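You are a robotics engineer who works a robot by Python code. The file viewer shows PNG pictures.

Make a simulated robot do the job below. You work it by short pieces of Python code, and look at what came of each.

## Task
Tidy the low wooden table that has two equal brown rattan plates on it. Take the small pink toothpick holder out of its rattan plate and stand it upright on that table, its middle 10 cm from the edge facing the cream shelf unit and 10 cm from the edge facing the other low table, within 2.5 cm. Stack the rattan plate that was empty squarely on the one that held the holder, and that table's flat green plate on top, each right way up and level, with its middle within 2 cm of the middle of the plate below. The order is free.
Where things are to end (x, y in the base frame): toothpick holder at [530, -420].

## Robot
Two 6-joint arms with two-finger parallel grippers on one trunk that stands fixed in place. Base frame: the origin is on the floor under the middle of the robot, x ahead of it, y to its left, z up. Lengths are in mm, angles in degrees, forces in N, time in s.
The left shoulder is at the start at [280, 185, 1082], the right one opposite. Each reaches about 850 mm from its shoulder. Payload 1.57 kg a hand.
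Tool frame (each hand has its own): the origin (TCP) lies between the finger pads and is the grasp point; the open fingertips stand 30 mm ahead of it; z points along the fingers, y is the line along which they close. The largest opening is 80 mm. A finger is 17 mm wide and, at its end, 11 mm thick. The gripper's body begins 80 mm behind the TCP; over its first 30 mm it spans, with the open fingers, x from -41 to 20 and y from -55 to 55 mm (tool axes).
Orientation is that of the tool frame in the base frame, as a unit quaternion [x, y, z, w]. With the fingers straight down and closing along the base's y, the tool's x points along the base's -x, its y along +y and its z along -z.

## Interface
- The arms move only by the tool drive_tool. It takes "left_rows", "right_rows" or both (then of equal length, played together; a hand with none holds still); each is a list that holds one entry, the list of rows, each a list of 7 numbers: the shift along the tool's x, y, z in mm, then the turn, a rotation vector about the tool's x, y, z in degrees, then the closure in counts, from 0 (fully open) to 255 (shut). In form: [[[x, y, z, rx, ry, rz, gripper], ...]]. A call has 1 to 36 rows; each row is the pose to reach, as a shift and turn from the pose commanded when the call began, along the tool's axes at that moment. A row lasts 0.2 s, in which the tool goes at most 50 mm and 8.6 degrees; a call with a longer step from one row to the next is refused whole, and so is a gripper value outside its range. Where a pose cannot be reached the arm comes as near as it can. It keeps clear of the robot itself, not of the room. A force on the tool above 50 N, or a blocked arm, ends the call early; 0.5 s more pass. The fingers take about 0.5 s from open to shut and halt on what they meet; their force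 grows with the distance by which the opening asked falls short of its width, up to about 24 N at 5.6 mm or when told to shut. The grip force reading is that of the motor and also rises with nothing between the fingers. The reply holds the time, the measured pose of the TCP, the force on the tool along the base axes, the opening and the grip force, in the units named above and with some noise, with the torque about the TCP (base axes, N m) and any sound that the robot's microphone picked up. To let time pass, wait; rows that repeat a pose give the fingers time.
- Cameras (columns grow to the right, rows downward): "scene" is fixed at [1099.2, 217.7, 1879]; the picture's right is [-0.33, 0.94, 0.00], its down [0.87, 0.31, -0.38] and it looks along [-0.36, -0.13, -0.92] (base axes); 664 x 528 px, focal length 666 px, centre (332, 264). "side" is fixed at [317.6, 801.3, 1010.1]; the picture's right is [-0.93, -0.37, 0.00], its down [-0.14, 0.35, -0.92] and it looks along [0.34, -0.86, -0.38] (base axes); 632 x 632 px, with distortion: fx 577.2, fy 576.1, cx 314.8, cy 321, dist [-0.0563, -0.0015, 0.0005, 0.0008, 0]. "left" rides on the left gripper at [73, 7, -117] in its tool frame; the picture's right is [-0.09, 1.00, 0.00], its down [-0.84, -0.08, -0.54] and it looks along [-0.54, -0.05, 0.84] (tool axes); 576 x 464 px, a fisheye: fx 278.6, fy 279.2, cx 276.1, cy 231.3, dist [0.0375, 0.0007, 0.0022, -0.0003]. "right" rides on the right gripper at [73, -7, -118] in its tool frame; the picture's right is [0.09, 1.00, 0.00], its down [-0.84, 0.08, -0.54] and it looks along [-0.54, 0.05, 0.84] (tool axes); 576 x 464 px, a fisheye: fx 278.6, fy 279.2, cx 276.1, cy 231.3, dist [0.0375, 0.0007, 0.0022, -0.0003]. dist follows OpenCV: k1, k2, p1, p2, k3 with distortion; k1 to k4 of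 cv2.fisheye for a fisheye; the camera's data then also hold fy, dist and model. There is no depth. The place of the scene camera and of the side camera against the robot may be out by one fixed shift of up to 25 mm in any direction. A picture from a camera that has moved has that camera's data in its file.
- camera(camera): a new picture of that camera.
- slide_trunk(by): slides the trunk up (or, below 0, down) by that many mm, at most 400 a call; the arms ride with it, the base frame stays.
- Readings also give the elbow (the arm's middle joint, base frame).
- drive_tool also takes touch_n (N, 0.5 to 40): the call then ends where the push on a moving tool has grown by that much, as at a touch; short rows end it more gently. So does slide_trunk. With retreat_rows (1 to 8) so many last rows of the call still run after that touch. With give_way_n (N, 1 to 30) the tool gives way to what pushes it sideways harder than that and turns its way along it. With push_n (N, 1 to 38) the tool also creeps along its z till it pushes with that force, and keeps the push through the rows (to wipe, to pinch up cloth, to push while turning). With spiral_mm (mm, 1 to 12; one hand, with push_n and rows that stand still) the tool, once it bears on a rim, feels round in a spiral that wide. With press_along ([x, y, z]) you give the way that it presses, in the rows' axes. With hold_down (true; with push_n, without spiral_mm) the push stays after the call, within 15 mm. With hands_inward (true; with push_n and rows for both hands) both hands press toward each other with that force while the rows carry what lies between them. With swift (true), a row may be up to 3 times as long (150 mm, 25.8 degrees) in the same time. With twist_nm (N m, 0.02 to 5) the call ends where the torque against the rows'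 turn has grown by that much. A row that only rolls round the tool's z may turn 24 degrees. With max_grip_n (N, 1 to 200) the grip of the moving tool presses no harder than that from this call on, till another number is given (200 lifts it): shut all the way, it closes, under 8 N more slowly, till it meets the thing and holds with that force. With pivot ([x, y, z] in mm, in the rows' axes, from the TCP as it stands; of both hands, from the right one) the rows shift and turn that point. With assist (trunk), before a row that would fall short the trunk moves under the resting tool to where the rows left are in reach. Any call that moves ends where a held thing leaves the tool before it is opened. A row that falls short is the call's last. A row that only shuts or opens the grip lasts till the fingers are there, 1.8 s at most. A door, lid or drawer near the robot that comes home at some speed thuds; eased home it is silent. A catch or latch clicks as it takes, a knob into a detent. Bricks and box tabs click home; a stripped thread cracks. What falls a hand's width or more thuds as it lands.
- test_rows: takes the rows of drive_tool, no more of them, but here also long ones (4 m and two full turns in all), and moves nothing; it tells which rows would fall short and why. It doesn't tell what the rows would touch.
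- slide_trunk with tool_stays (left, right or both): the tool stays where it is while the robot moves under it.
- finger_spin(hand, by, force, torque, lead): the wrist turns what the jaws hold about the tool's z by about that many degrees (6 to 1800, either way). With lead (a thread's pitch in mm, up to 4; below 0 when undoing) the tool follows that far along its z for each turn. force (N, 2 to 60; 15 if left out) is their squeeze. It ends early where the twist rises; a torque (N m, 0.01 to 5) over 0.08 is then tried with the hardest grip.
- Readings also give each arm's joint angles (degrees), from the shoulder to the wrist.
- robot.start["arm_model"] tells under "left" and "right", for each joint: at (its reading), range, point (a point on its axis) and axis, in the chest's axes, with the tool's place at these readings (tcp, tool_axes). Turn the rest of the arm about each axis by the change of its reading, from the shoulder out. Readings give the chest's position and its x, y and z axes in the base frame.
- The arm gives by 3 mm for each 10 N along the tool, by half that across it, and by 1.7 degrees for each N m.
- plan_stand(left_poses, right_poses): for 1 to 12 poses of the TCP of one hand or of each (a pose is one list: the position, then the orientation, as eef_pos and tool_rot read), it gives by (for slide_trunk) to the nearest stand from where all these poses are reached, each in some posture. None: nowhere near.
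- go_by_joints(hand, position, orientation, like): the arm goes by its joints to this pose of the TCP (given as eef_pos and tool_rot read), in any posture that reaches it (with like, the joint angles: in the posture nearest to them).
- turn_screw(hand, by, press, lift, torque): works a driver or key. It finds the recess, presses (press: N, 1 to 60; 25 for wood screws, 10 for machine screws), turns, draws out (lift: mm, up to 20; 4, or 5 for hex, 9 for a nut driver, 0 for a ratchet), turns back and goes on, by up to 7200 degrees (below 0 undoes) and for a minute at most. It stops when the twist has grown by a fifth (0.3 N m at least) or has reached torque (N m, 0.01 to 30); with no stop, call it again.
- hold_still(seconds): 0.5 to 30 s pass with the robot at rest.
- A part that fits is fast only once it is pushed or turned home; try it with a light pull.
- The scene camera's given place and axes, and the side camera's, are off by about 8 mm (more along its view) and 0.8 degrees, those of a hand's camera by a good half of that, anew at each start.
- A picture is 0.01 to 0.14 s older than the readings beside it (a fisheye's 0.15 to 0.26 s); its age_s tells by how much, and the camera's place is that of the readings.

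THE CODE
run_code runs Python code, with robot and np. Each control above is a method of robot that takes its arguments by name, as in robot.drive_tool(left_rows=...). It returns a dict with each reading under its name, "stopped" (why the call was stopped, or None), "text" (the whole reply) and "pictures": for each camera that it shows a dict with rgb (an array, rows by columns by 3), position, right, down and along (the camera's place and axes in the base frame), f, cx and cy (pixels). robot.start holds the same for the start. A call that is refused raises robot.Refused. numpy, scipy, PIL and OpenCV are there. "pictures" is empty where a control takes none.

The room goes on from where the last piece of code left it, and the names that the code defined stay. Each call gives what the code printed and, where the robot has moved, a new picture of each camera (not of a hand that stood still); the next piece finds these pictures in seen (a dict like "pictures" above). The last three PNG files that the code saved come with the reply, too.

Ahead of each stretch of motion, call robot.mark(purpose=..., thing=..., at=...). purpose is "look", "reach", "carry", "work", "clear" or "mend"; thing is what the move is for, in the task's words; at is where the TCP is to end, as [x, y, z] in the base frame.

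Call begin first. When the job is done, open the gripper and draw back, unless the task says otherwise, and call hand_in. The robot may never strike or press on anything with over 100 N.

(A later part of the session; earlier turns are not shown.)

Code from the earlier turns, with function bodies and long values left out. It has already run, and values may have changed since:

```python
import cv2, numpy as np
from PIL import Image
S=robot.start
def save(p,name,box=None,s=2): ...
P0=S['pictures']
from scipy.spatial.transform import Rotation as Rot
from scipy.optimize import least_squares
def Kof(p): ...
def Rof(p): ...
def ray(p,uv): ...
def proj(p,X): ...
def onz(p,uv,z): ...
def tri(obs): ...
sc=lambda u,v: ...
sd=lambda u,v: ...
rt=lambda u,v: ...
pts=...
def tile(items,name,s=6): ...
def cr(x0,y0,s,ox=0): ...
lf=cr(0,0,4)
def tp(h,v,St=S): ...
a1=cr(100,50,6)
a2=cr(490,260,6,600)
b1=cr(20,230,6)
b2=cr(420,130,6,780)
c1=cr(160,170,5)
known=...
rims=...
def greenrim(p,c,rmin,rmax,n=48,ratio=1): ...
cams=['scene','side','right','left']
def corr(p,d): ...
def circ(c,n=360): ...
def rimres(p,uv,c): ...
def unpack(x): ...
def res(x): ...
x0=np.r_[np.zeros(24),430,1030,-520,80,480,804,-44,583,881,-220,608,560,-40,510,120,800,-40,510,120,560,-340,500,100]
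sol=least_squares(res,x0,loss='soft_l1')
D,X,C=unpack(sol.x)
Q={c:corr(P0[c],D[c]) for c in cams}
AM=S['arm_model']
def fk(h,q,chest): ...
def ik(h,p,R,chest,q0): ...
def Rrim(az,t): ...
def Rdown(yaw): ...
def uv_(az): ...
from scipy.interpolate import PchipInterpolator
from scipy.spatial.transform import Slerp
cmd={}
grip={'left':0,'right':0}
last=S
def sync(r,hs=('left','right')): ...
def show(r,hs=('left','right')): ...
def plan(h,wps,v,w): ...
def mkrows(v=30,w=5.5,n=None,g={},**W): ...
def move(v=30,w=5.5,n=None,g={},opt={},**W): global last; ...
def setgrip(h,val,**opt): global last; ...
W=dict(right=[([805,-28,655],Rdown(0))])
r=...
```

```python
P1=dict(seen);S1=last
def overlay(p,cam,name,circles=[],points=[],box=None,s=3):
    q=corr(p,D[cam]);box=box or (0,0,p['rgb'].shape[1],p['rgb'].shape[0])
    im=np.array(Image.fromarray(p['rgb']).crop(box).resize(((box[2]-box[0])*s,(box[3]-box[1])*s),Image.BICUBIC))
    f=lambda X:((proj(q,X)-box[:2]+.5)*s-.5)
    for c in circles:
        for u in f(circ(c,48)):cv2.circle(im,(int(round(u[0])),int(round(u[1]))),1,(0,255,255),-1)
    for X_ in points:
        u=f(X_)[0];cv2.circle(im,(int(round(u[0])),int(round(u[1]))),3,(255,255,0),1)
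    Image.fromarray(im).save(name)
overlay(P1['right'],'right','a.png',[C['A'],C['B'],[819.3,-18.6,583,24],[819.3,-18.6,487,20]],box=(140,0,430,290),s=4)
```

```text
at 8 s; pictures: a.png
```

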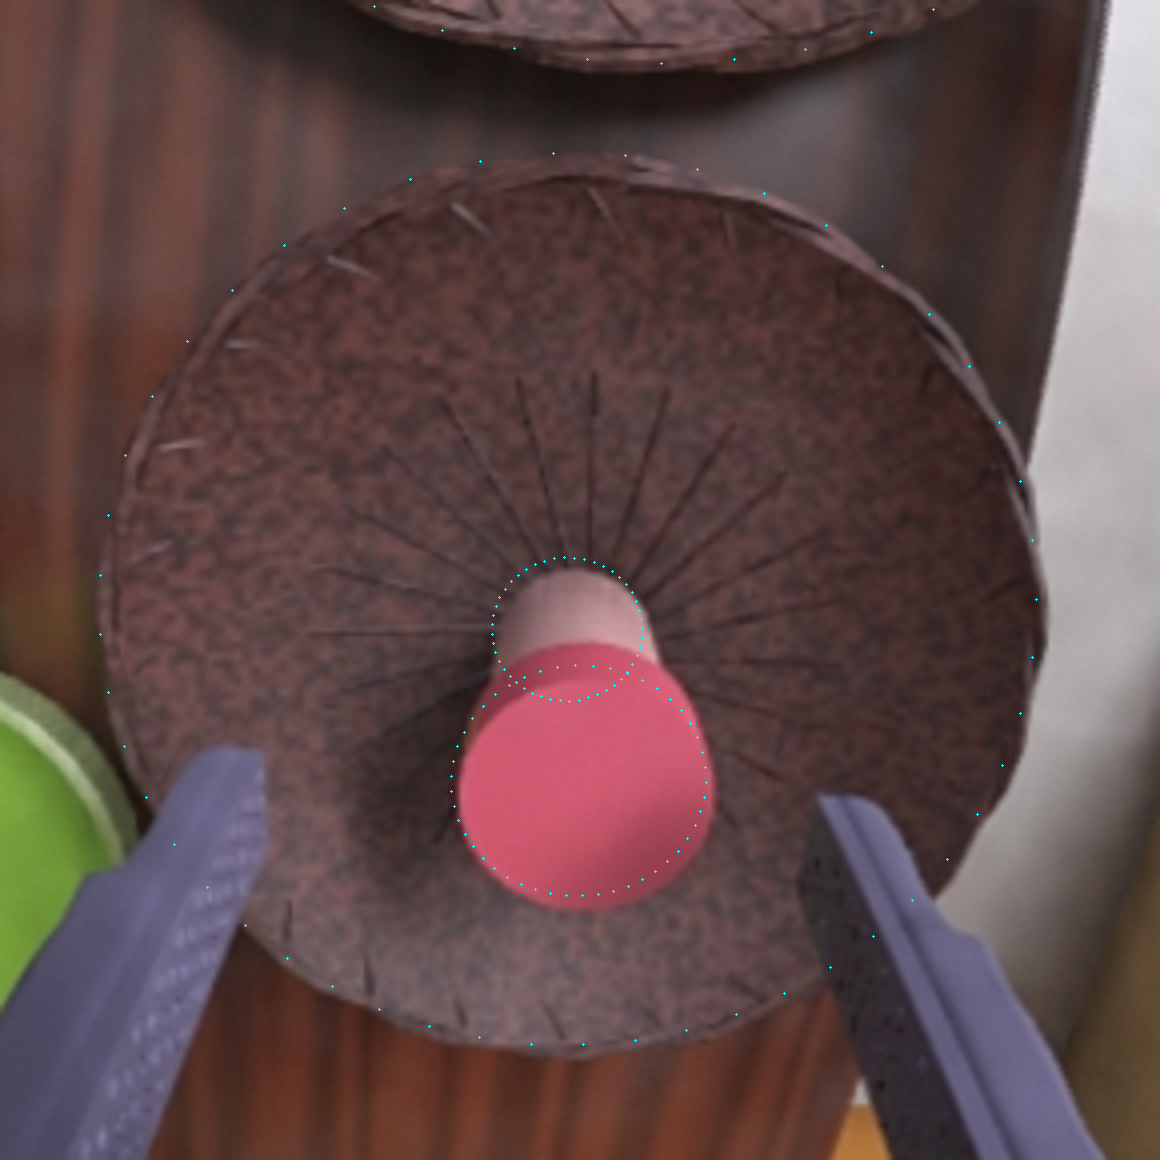

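```python
robot.mark(purpose='reach',thing='toothpick holder',at=[821.5,-17,570])
r=move(right=[([820,-18,618],Rdown(0)),([821.5,-17,570],Rdown(0))],v=16)
if not r['stopped']: r=setgrip('right',255,max_grip_n=14)
```

```text
t 9.1 stopped None chest [279.0, -1.1, 863.2] []
  right [822.6, -16.6, 569.2] [0.0, 1.0, 0.0, -0.001] F [0.8, 0.1, 0.6] M [-0.02, 0.0, -0.03] gap 80.2 0.0 [-17.2, 68.5, 0.0, 60.5, 0.0, 51.1, 17.2]
t 10.8 stopped None chest [279.0, -1.1, 863.1] []
  right [822.9, -16.5, 569.1] [0.0, 1.0, 0.0, -0.001] F [-0.8, 0.8, -0.5] M [-0.03, -0.01, -0.03] gap 46.9 13.5 [-17.2, 68.6, 0.0, 60.4, 0.0, 51.1, 17.2]
at 11 s; pictures: scene, right, side
```

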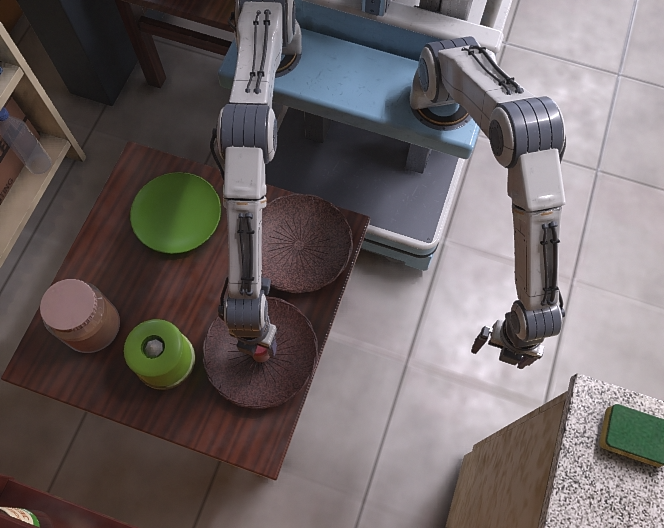

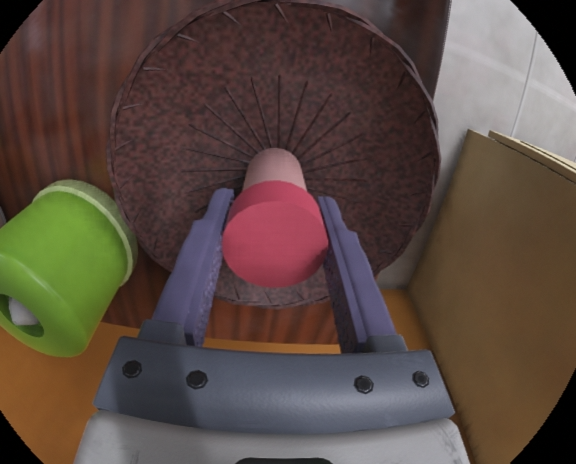

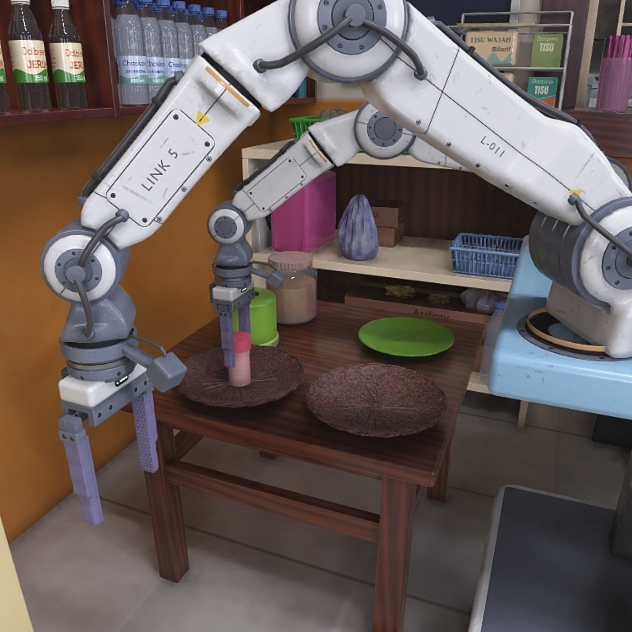

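```python
P2=dict(seen);S2=last
robot.mark(purpose='carry',thing='toothpick holder',at=[530,-425,665])
W=dict(right=[([816,-21,618],Rdown(0)),([725,-125,660],Rdown(0)),([530,-425,665],Rdown(0))])
t=robot.test_rows(**mkrows(**W))['text'];print(t)
if 'every row' in t:
    r=move(**W)
    az=100;rimA=np.array([562,-27,513])+119*uv_(az)
    W=dict(left=[(rimA+90*uv_(az)+[0,0,15],Rrim(az,35))])
    t=robot.test_rows(**mkrows(w=4.5,g={'left':100},**W))['text'];print(t)
    if 'every row' in t and not r['stopped']:
        robot.mark(purpose='reach',thing='empty rattan plate',at=[float(a) for a in rimA])
        r=move(w=4.5,g={'left':100},**W)
```

```text
every row is in reach
t 15.2 stopped None chest [279.0, -1.1, 863.2] []
  right [529.8, -424.7, 663.0] [0.0, 1.0, 0.0, -0.001] F [-0.2, -0.5, 0.6] M [-0.01, 0.01, 0.04] gap 46.9 13.8 [43.7, 28.2, 0.0, 125.8, -0.2, 26.1, -43.6]
every row is in reach
t 18.3 stopped None chest [279.0, -1.1, 863.2] []
  left [522.6, 180.0, 527.3] [-0.077, 0.884, -0.459, 0.041] F [-0.4, -0.6, 1.0] M [0.02, -0.01, 0.01] gap 50.1 0.0 [39.8, 69.2, 0.0, 126.7, 71.9, 48.3, -108.8]
at 18 s; pictures: scene, right, left, side
```

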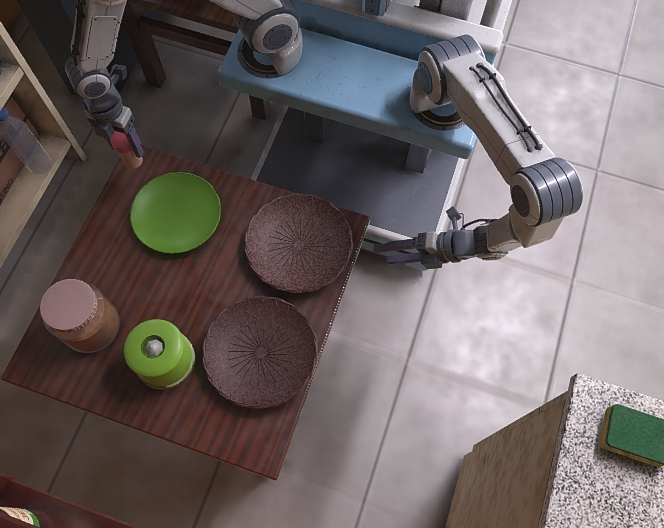

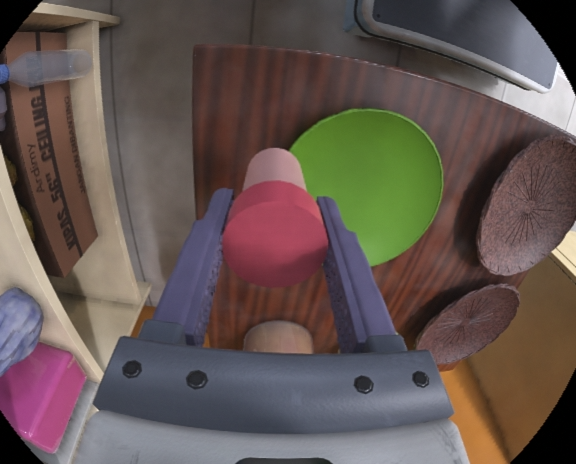

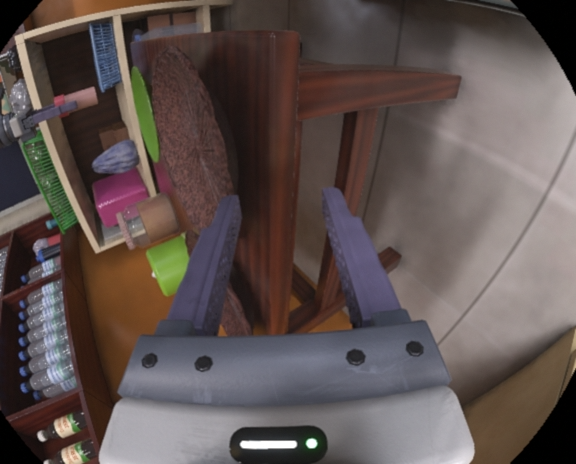

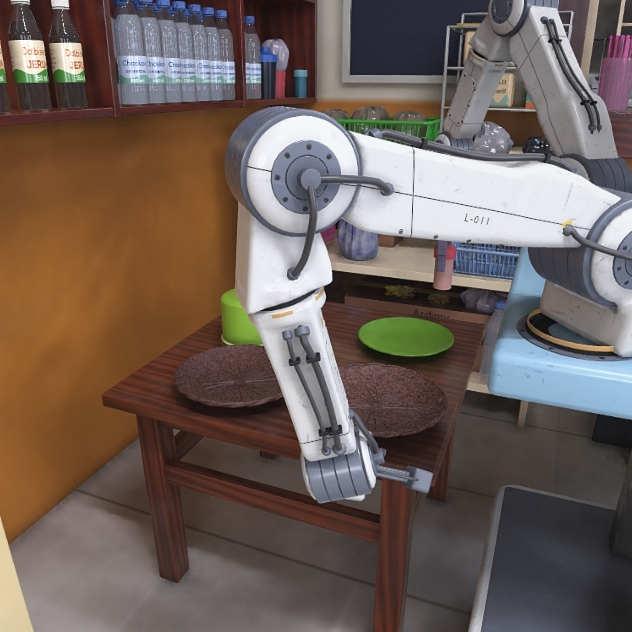

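```python
P3=dict(seen);S3=last
def avgpic(cam,n=4):
    ps=[robot.camera(camera=cam)['pictures'][cam] for _ in range(n)];p=dict(ps[-1])
    p['rgb']=np.mean([q['rgb'] for q in ps],axis=0).round().astype(np.uint8);p['position']=np.mean([q['position'] for q in ps],axis=0);return p
def virt(p,cam,target,f=900,size=(1200,700),gamma=.65,up=(0,0,1)):
    q=corr(p,D[cam]);a=np.array(target,float)-q['position'];a/=np.linalg.norm(a);r=np.cross(a,up);r/=np.linalg.norm(r);d=np.cross(a,r)
    v=dict(position=q['position'],right=r,down=d,along=a,f=f,cx=size[0]/2,cy=size[1]/2)
    U,V=np.meshgrid(np.arange(size[0]),np.arange(size[1]));dirs=np.c_[(U.ravel()-v['cx'])/f,(V.ravel()-v['cy'])/f,np.ones(U.size)]@Rof(v).T
    m=proj(q,q['position']+dirs*100).reshape(size[1],size[0],2).astype(np.float32)
    v['rgb']=(255*(cv2.remap(p['rgb'],m[...,0],m[...,1],cv2.INTER_CUBIC)/255.)**gamma).astype(np.uint8);return v
def draw(v,name,circles=[],points=[]):
    im=v['rgb'].copy()
    for c in circles:
        for u in proj(v,circ(c,48)):cv2.circle(im,(int(round(u[0])),int(round(u[1]))),1,(0,255,255),-1)
    for X_ in points:
        u=proj(v,X_)[0];cv2.circle(im,(int(round(u[0])),int(round(u[1]))),3,(255,255,0),1)
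    Image.fromarray(im).save(name)
pl=avgpic('left');v=virt(pl,'left',[540,20,500],f=1100)
draw(v,'a.png',[C['A'],C['G'],[562,-27,475,72]],[X['c_nl'],X['c_nr'],rimA,[550,100,475]])
draw(v,'b.png')
overlay(P3['right'],'right','c.png',[C['A'],C['B'],C['G']],[X['c_nr'],[530,-420,475]],box=(170,20,576,380),s=3)
```

```text
at 18 s; pictures: a.png, b.png, c.png
```

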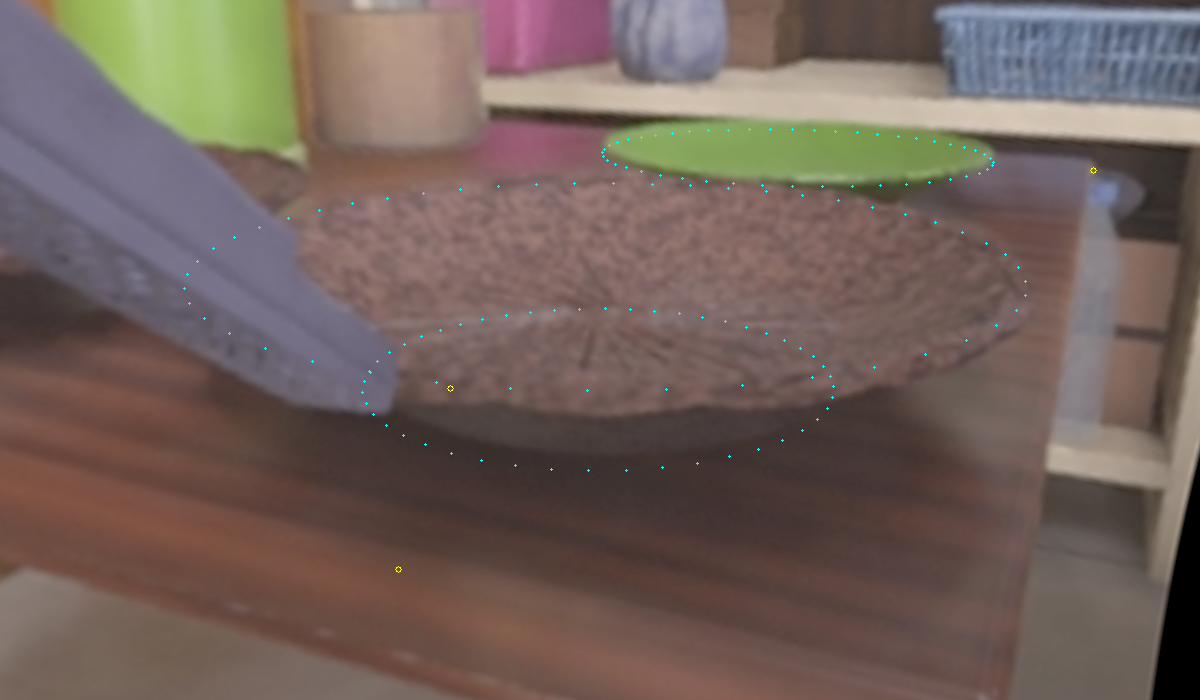

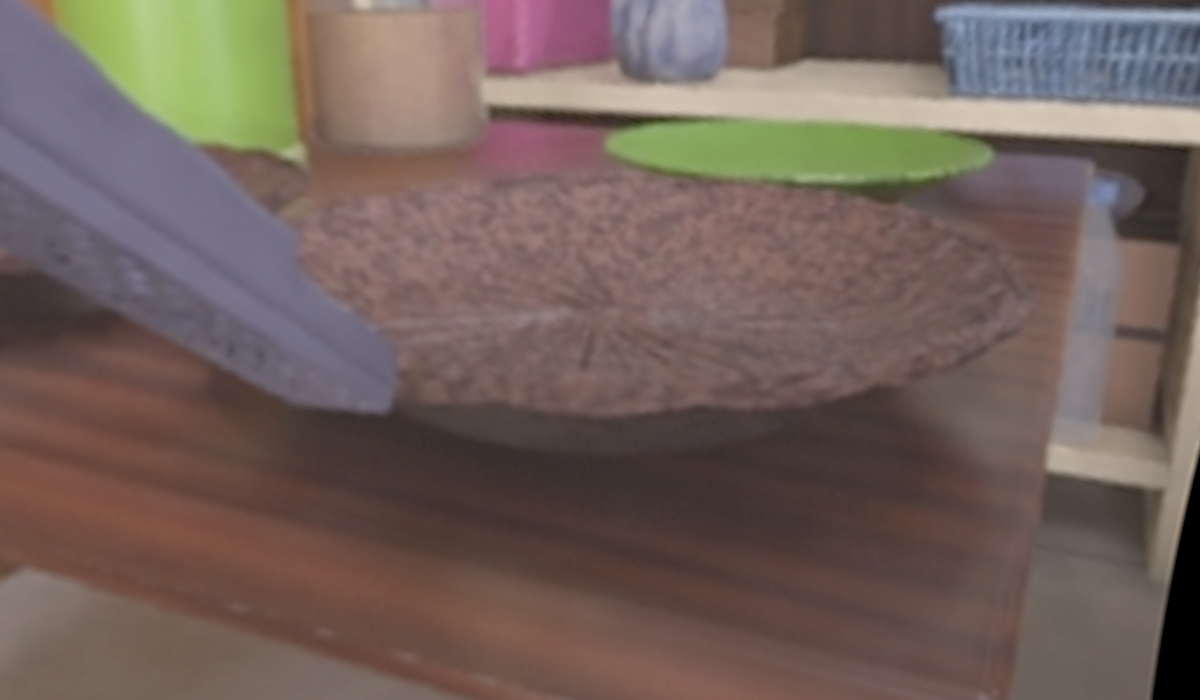

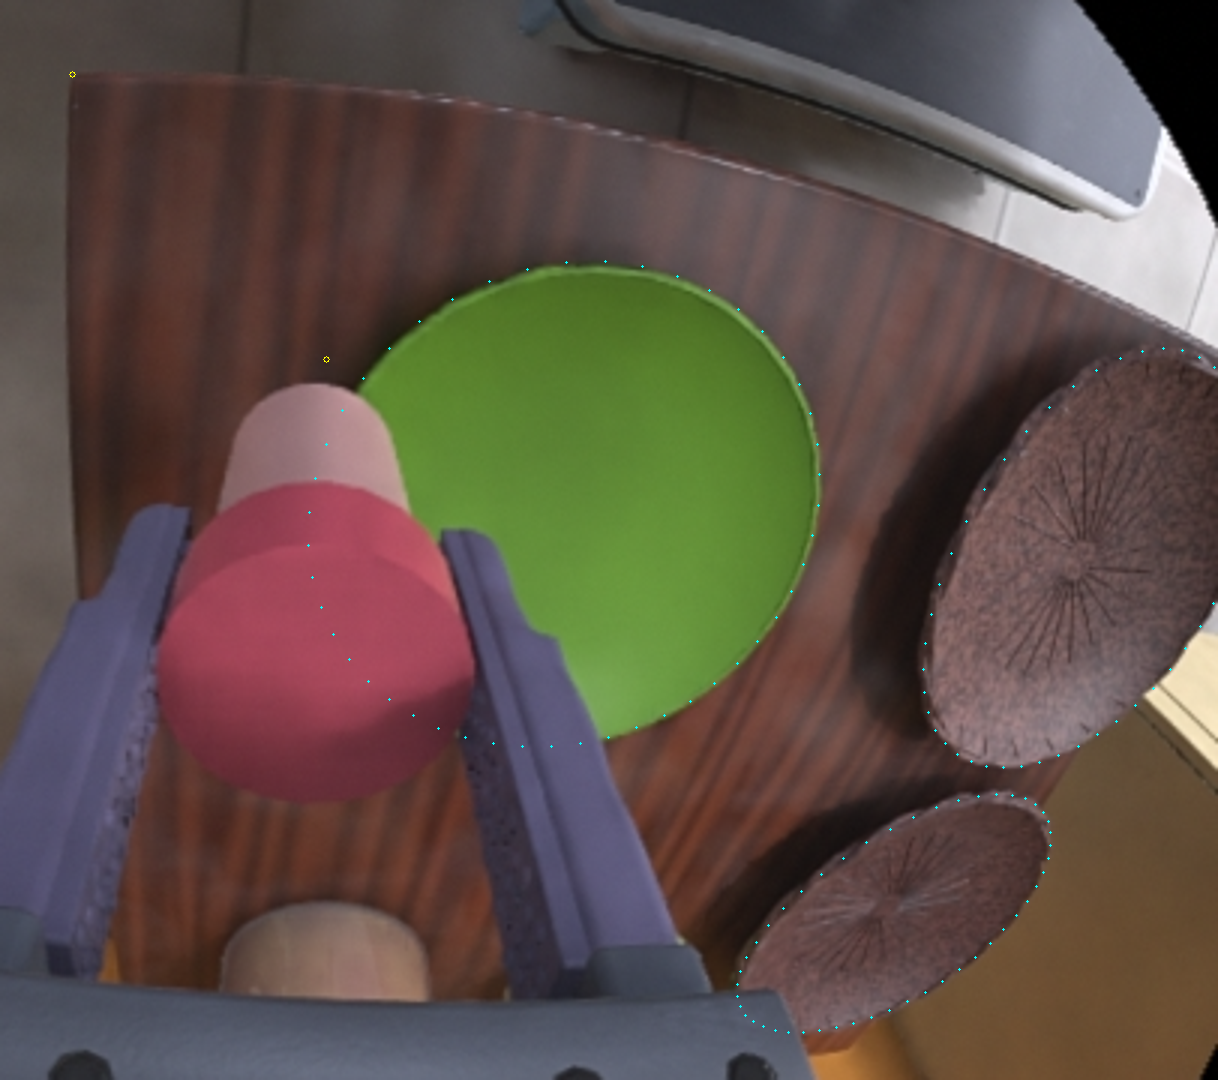

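```python
RA=Rrim(100,34);gA=np.array([562,-27.5,513.3])+119*uv_(100)
robot.mark(purpose='reach',thing='empty rattan plate',at=[float(a) for a in gA])
r=move(left=[(gA-40*RA[:,2],RA)],v=14,g={'left':187})
pl=avgpic('left');v=virt(pl,'left',gA+[0,-20,-5],f=700)
draw(v,'a.png',[[562,-27.5,512,119],[562,-27.5,475,70]],[gA,[550,100,475]])
```

```text
t 19.8 stopped None chest [279.0, -1.1, 863.2] []
  left [533.0, 123.5, 534.2] [-0.077, 0.88, -0.466, 0.042] F [-0.3, 0.6, 0.1] M [0.02, -0.01, -0.01] gap 20.9 0.1 [28.8, 69.0, 0.0, 131.2, 86.0, 51.7, -114.9]
at 20 s; pictures: scene, left, side, a.png
```

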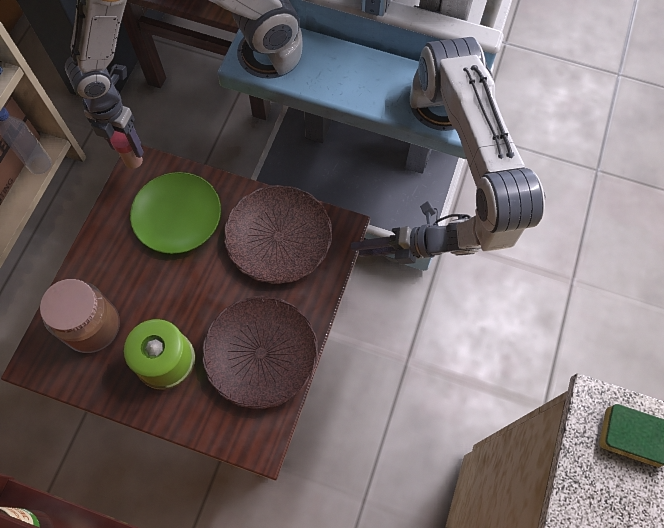

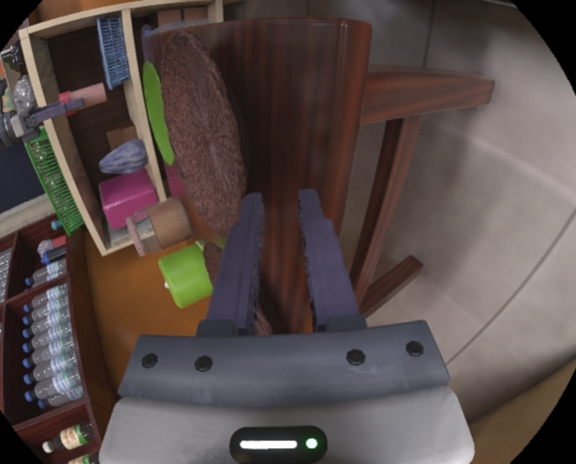

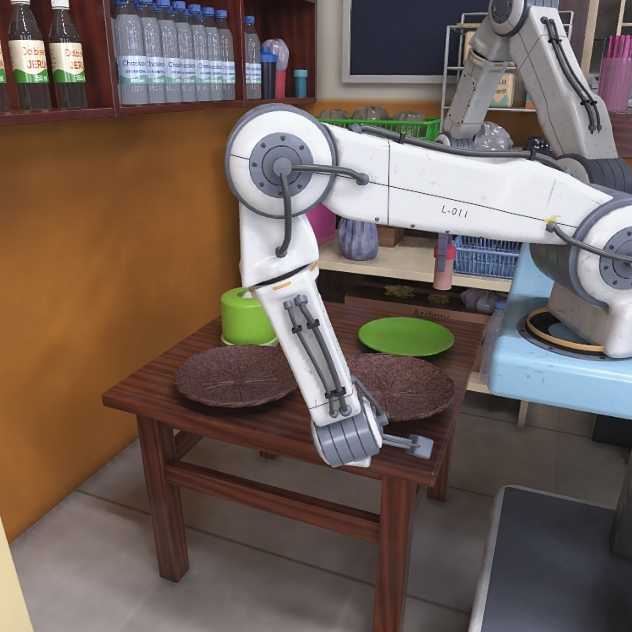

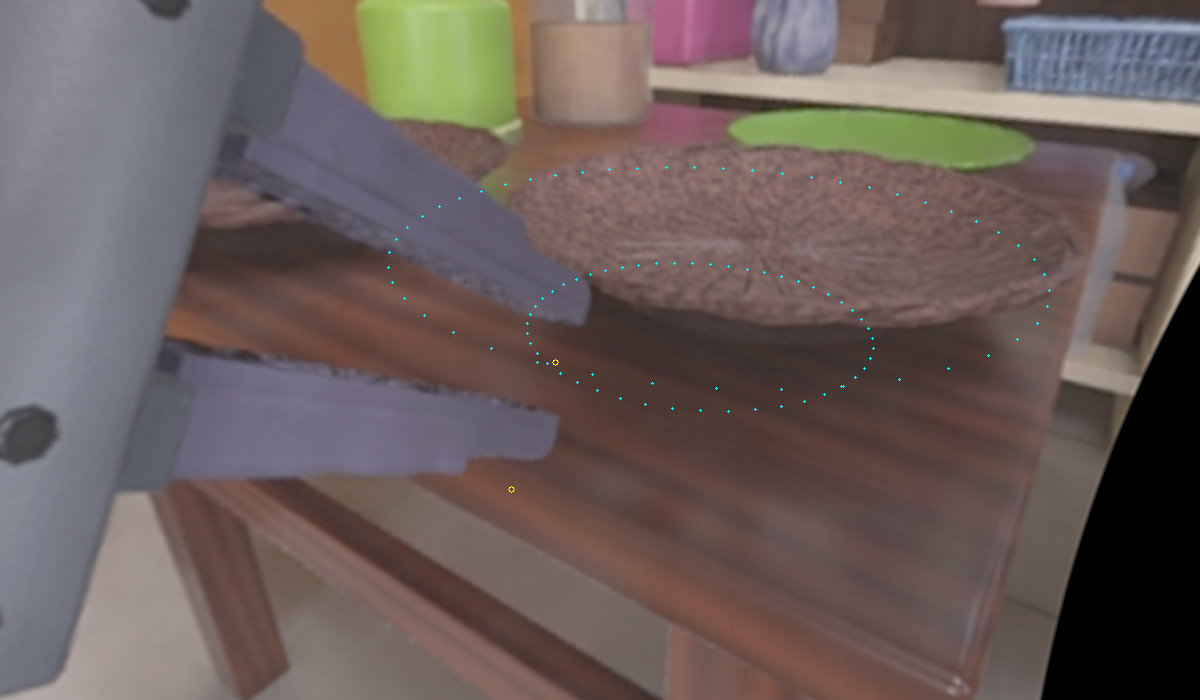

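```python
print(last['text'])
P4={c:avgpic(c) for c in cams};S4=last
print(onz(Q['scene'],[[278,234]],513))
cA=[556,-76,513,119]
overlay(P4['scene'],'scene','a.png',[cA,C['B'],C['G']],box=(110,150,390,430),s=4)
overlay(P4['right'],'right','b.png',[cA,C['B'],C['G']],box=(280,90,576,380),s=4)
v=virt(P4['left'],'left',[540,0,500],f=900);draw(v,'c.png',[cA])
```

```text
t: 19.8
left_eef_pos: [533.0, 123.5, 534.2]
left_tool_rot: [-0.077, 0.88, -0.466, 0.042]
left_force: [-0.3, 0.6, 0.1]
left_moment: [0.02, -0.01, -0.01]
left_finger_gap: 20.9
left_grip_force: 0.1
left_joint angles: [28.8, 69.0, 0.0, 131.2, 86.0, 51.7, -114.9]
left_elbow: [560.2, 338.3, 947.0]
right_eef_pos: [529.9, -424.9, 662.9]
right_tool_rot: [0.0, 1.0, 0.0, -0.001]
right_force: [-0.1, 0.2, -0.3]
right_moment: [-0.02, 0.0, 0.0]
right_finger_gap: 46.9
right_grip_force: 13.6
right_joint angles: [43.7, 28.2, 0.0, 125.8, -0.2, 26.1, -43.6]
right_elbow: [414.2, -316.0, 1136.1]
left joints allow a turn about the tool's z of: [50.0, -280.0]
trunk travel left (down, up): [-457.0, 533.0]
chest position: [279.0, -1.1, 863.2]
chest axes: [[1.0, 0.0001, -0.0001], [-0.0001, 1.0, 0.0], [0.0001, 0.0, 1.0]]
[[558.89 -77.32 513.  ]]
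at 20 s; pictures: a.png, b.png, c.png
```

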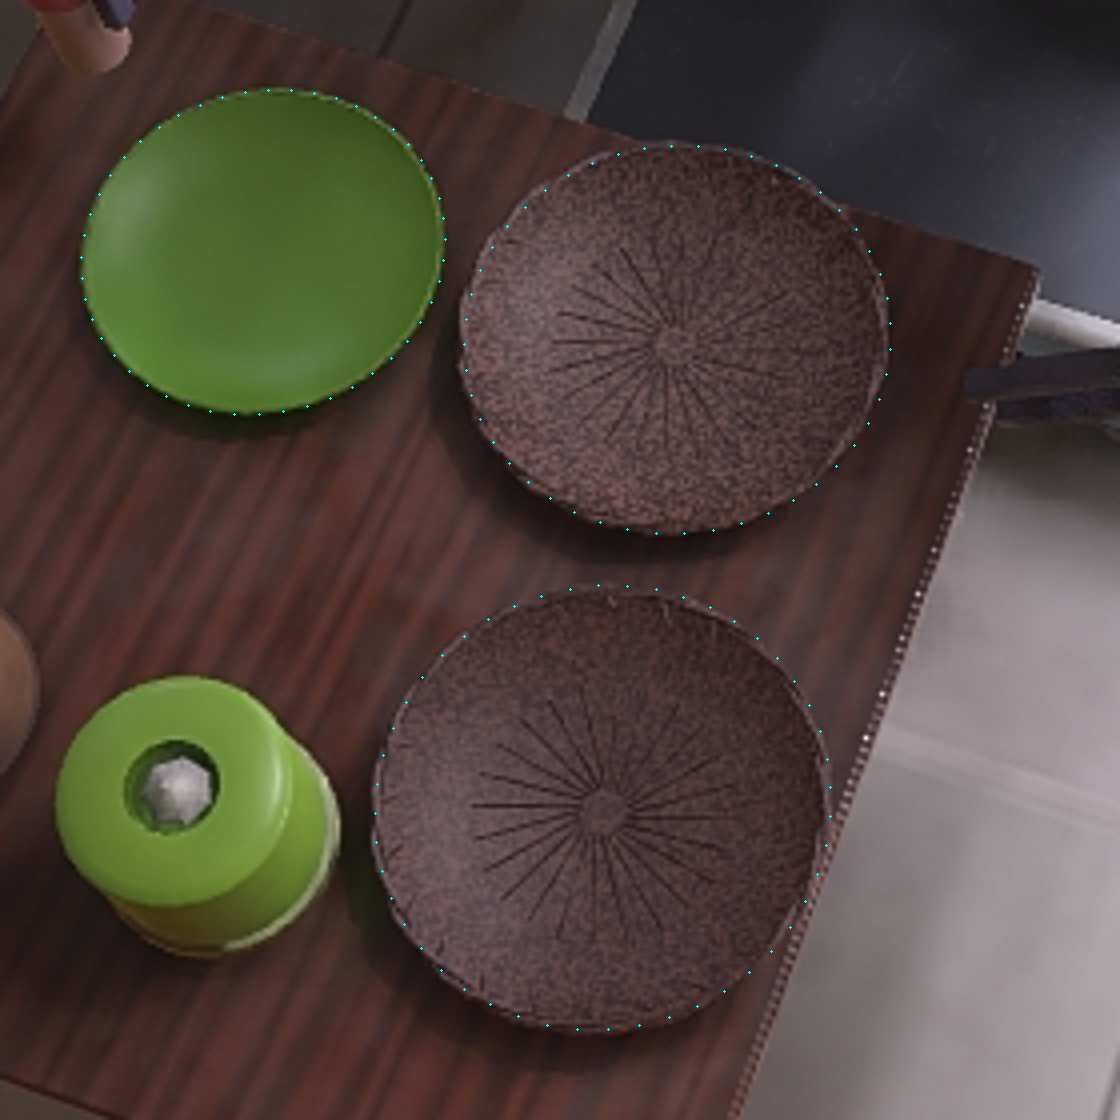

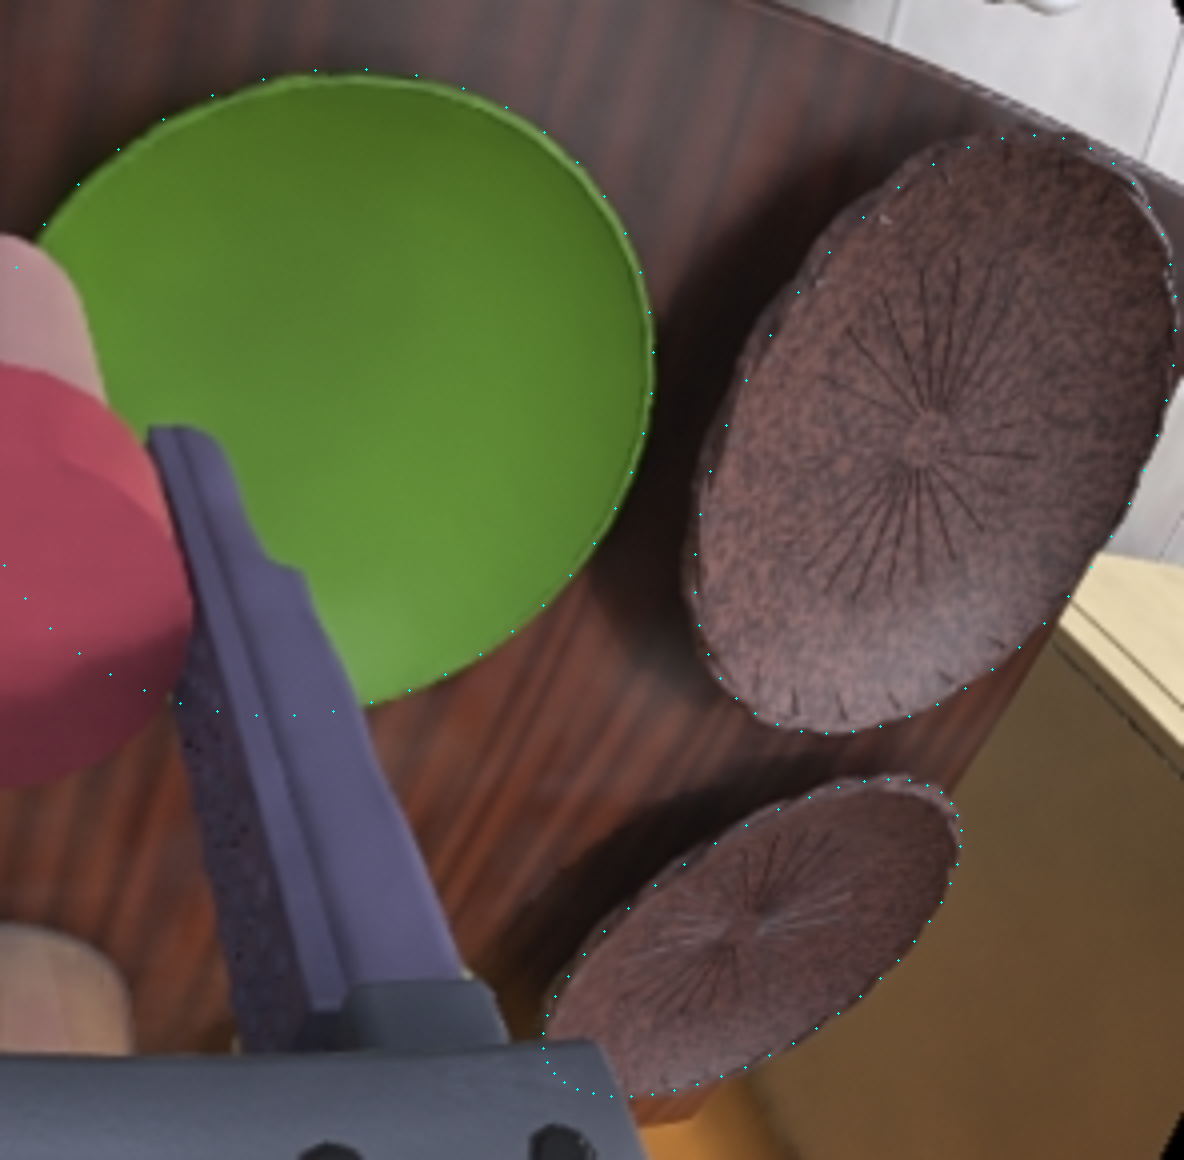

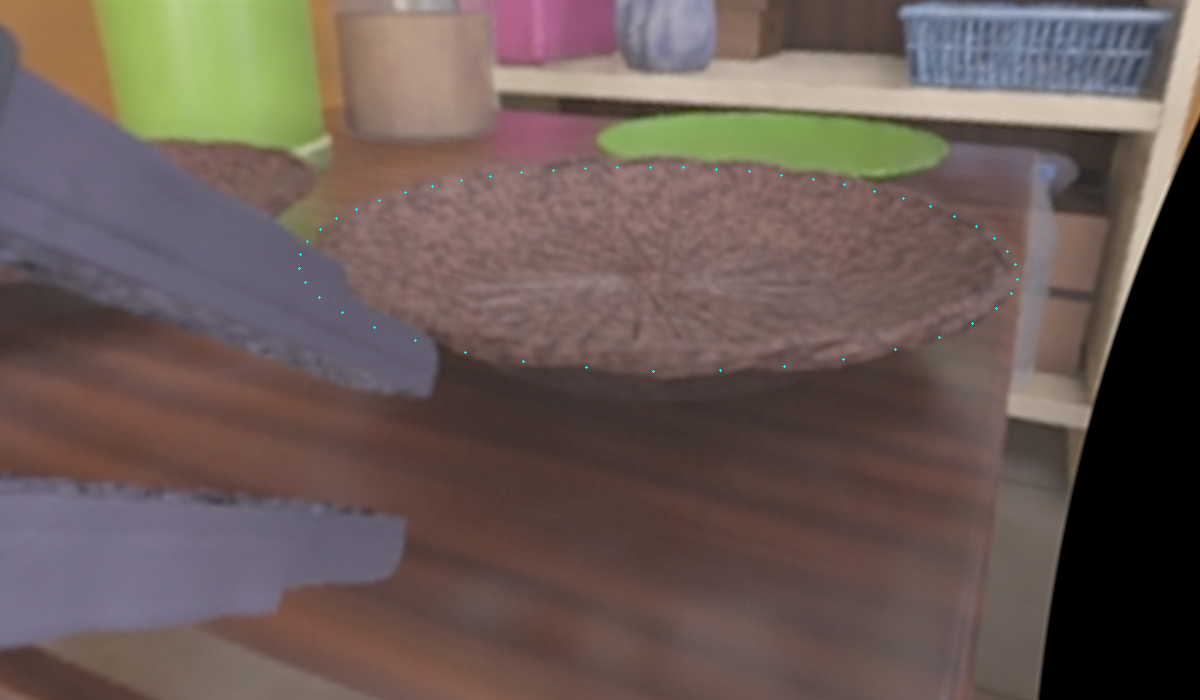

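```python
azA=97;RA=Rrim(azA,34);cA=np.array([556,-78,513.3]);gA=cA+119*uv_(azA)
robot.mark(purpose='reach',thing='empty rattan plate',at=[float(a) for a in gA])
r=move(left=[(gA-38*RA[:,2],RA)],v=11)
pl=avgpic('left');v=virt(pl,'left',gA+[0,-20,-5],f=700)
draw(v,'a.png',[[556,-78,512,119],[556,-78,475,70]],[gA,[550,100,475]])
```

```text
t 21.2 stopped None chest [279.0, -1.1, 863.2] []
  left [535.2, 71.7, 533.8] [-0.054, 0.883, -0.466, 0.03] F [-0.8, -0.5, 0.0] M [0.0, 0.01, -0.01] gap 20.9 0.0 [17.1, 69.8, 0.0, 132.6, 95.9, 54.9, -117.5]
at 21 s; pictures: scene, left, side, a.png
```

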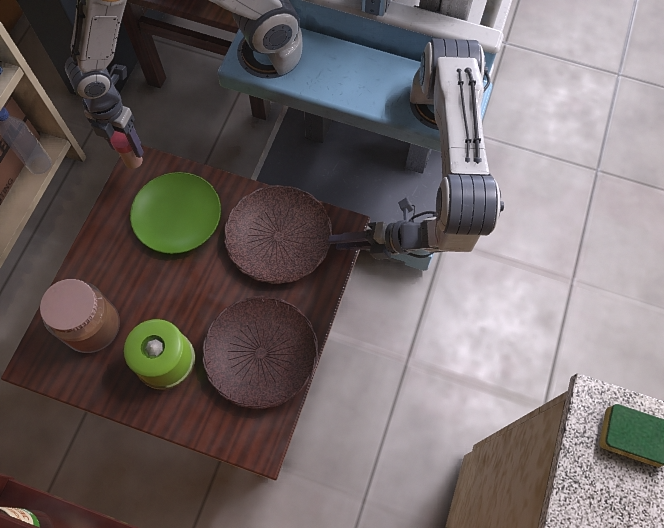

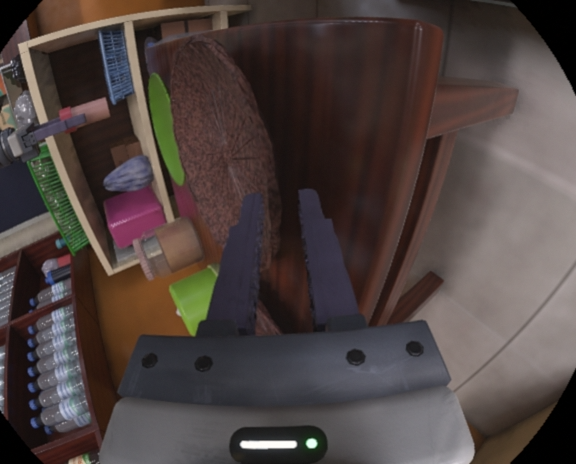

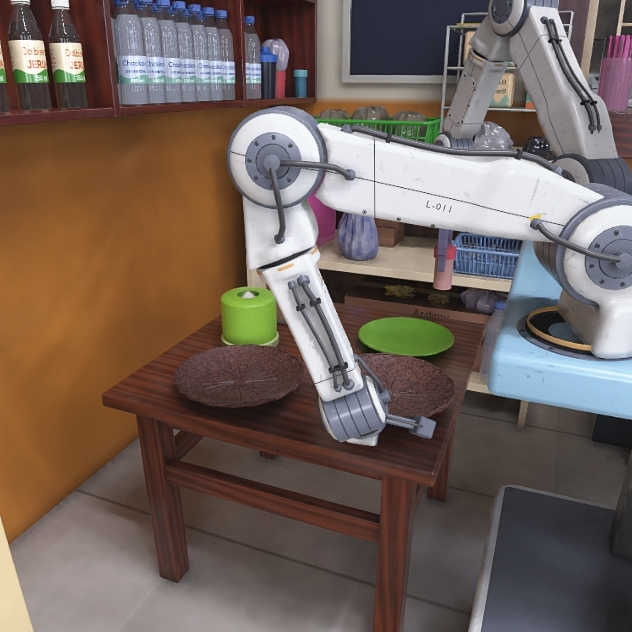

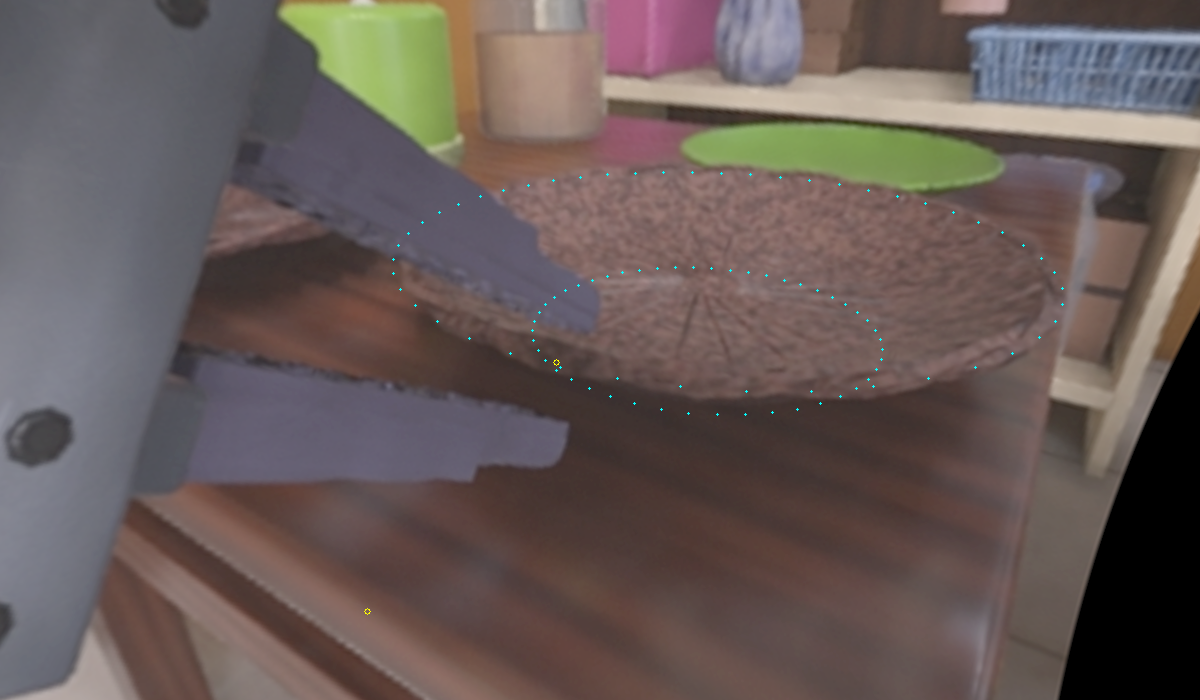

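```python
gA2=gA-3*RA[:,1]+2*RA[:,2]+[1.5,0,0]
r=move(left=[(gA2-26*RA[:,2],RA),(gA2,RA)],v=6,opt=dict(touch_n=3))
pl=avgpic('left');v=virt(pl,'left',gA+[0,-20,-5],f=700)
draw(v,'a.png',[[556,-78,512,119]],[gA])
```

```text
t 23.7 stopped stopped in row 7 (left hand): the force on the tool changed by as much as was asked; the commanded pose now lies on the row's line, as far along as the tool got chest [279.0, -1.2, 863.1] []
  left [542.1, 37.9, 514.4] [-0.054, 0.883, -0.466, 0.03] F [-0.5, -0.5, 0.8] M [-0.04, -0.02, 0.0] gap 20.7 0.1 [9.2, 73.3, 0.0, 130.1, 103.4, 58.1, -118.1]
at 24 s; pictures: scene, left, side, a.png
```

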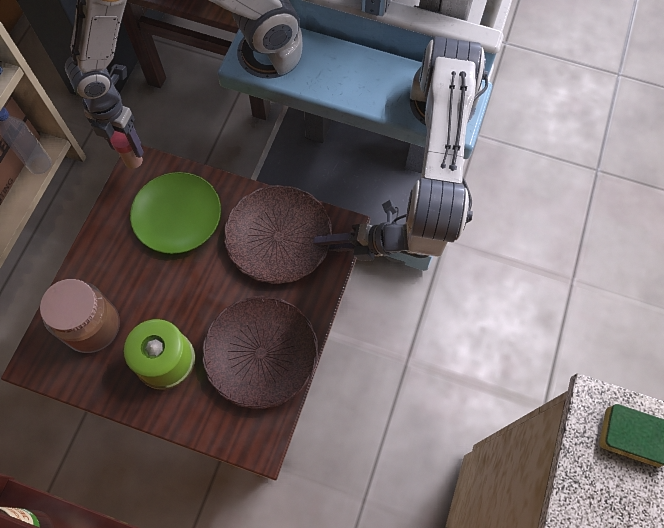

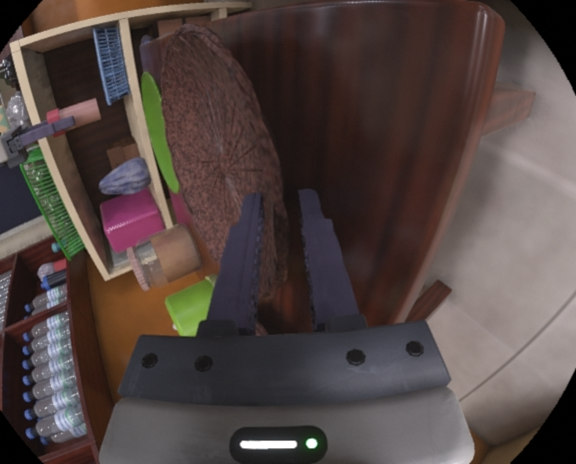

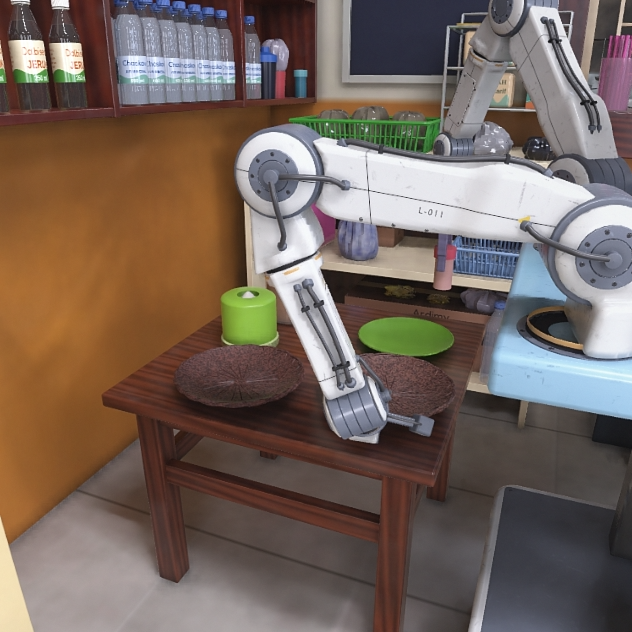

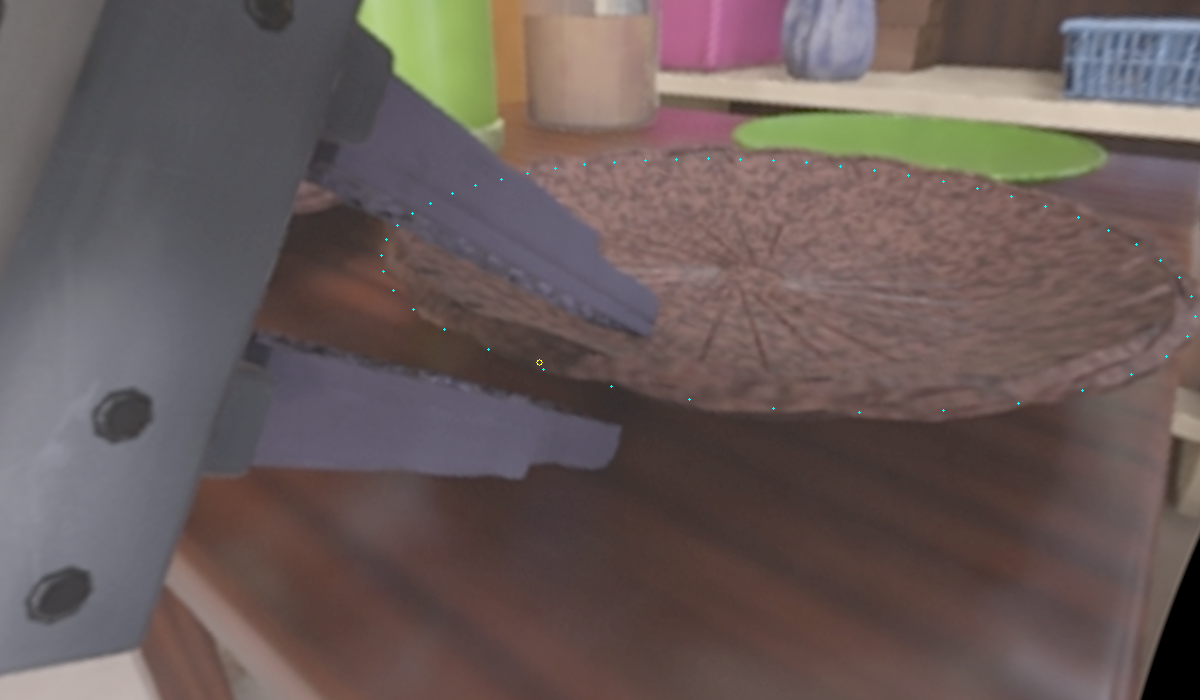

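```python
PA0=pl;SA0=last
r=setgrip('left',[215,255,255])
pl=avgpic('left');v=virt(pl,'left',gA+[0,-20,-5],f=700)
draw(v,'a.png',[[556,-78,512,119]],[gA])
```

```text
t 24.6 stopped None chest [278.9, -1.2, 863.2] []
  left [542.2, 37.6, 514.9] [-0.054, 0.881, -0.468, 0.031] F [-0.4, -1.2, 2.4] M [-0.13, 0.0, -0.02] gap 10.8 24.0 [9.3, 73.4, 0.0, 130.0, 103.2, 58.3, -118.0]
at 25 s; pictures: scene, left, side, a.png
```

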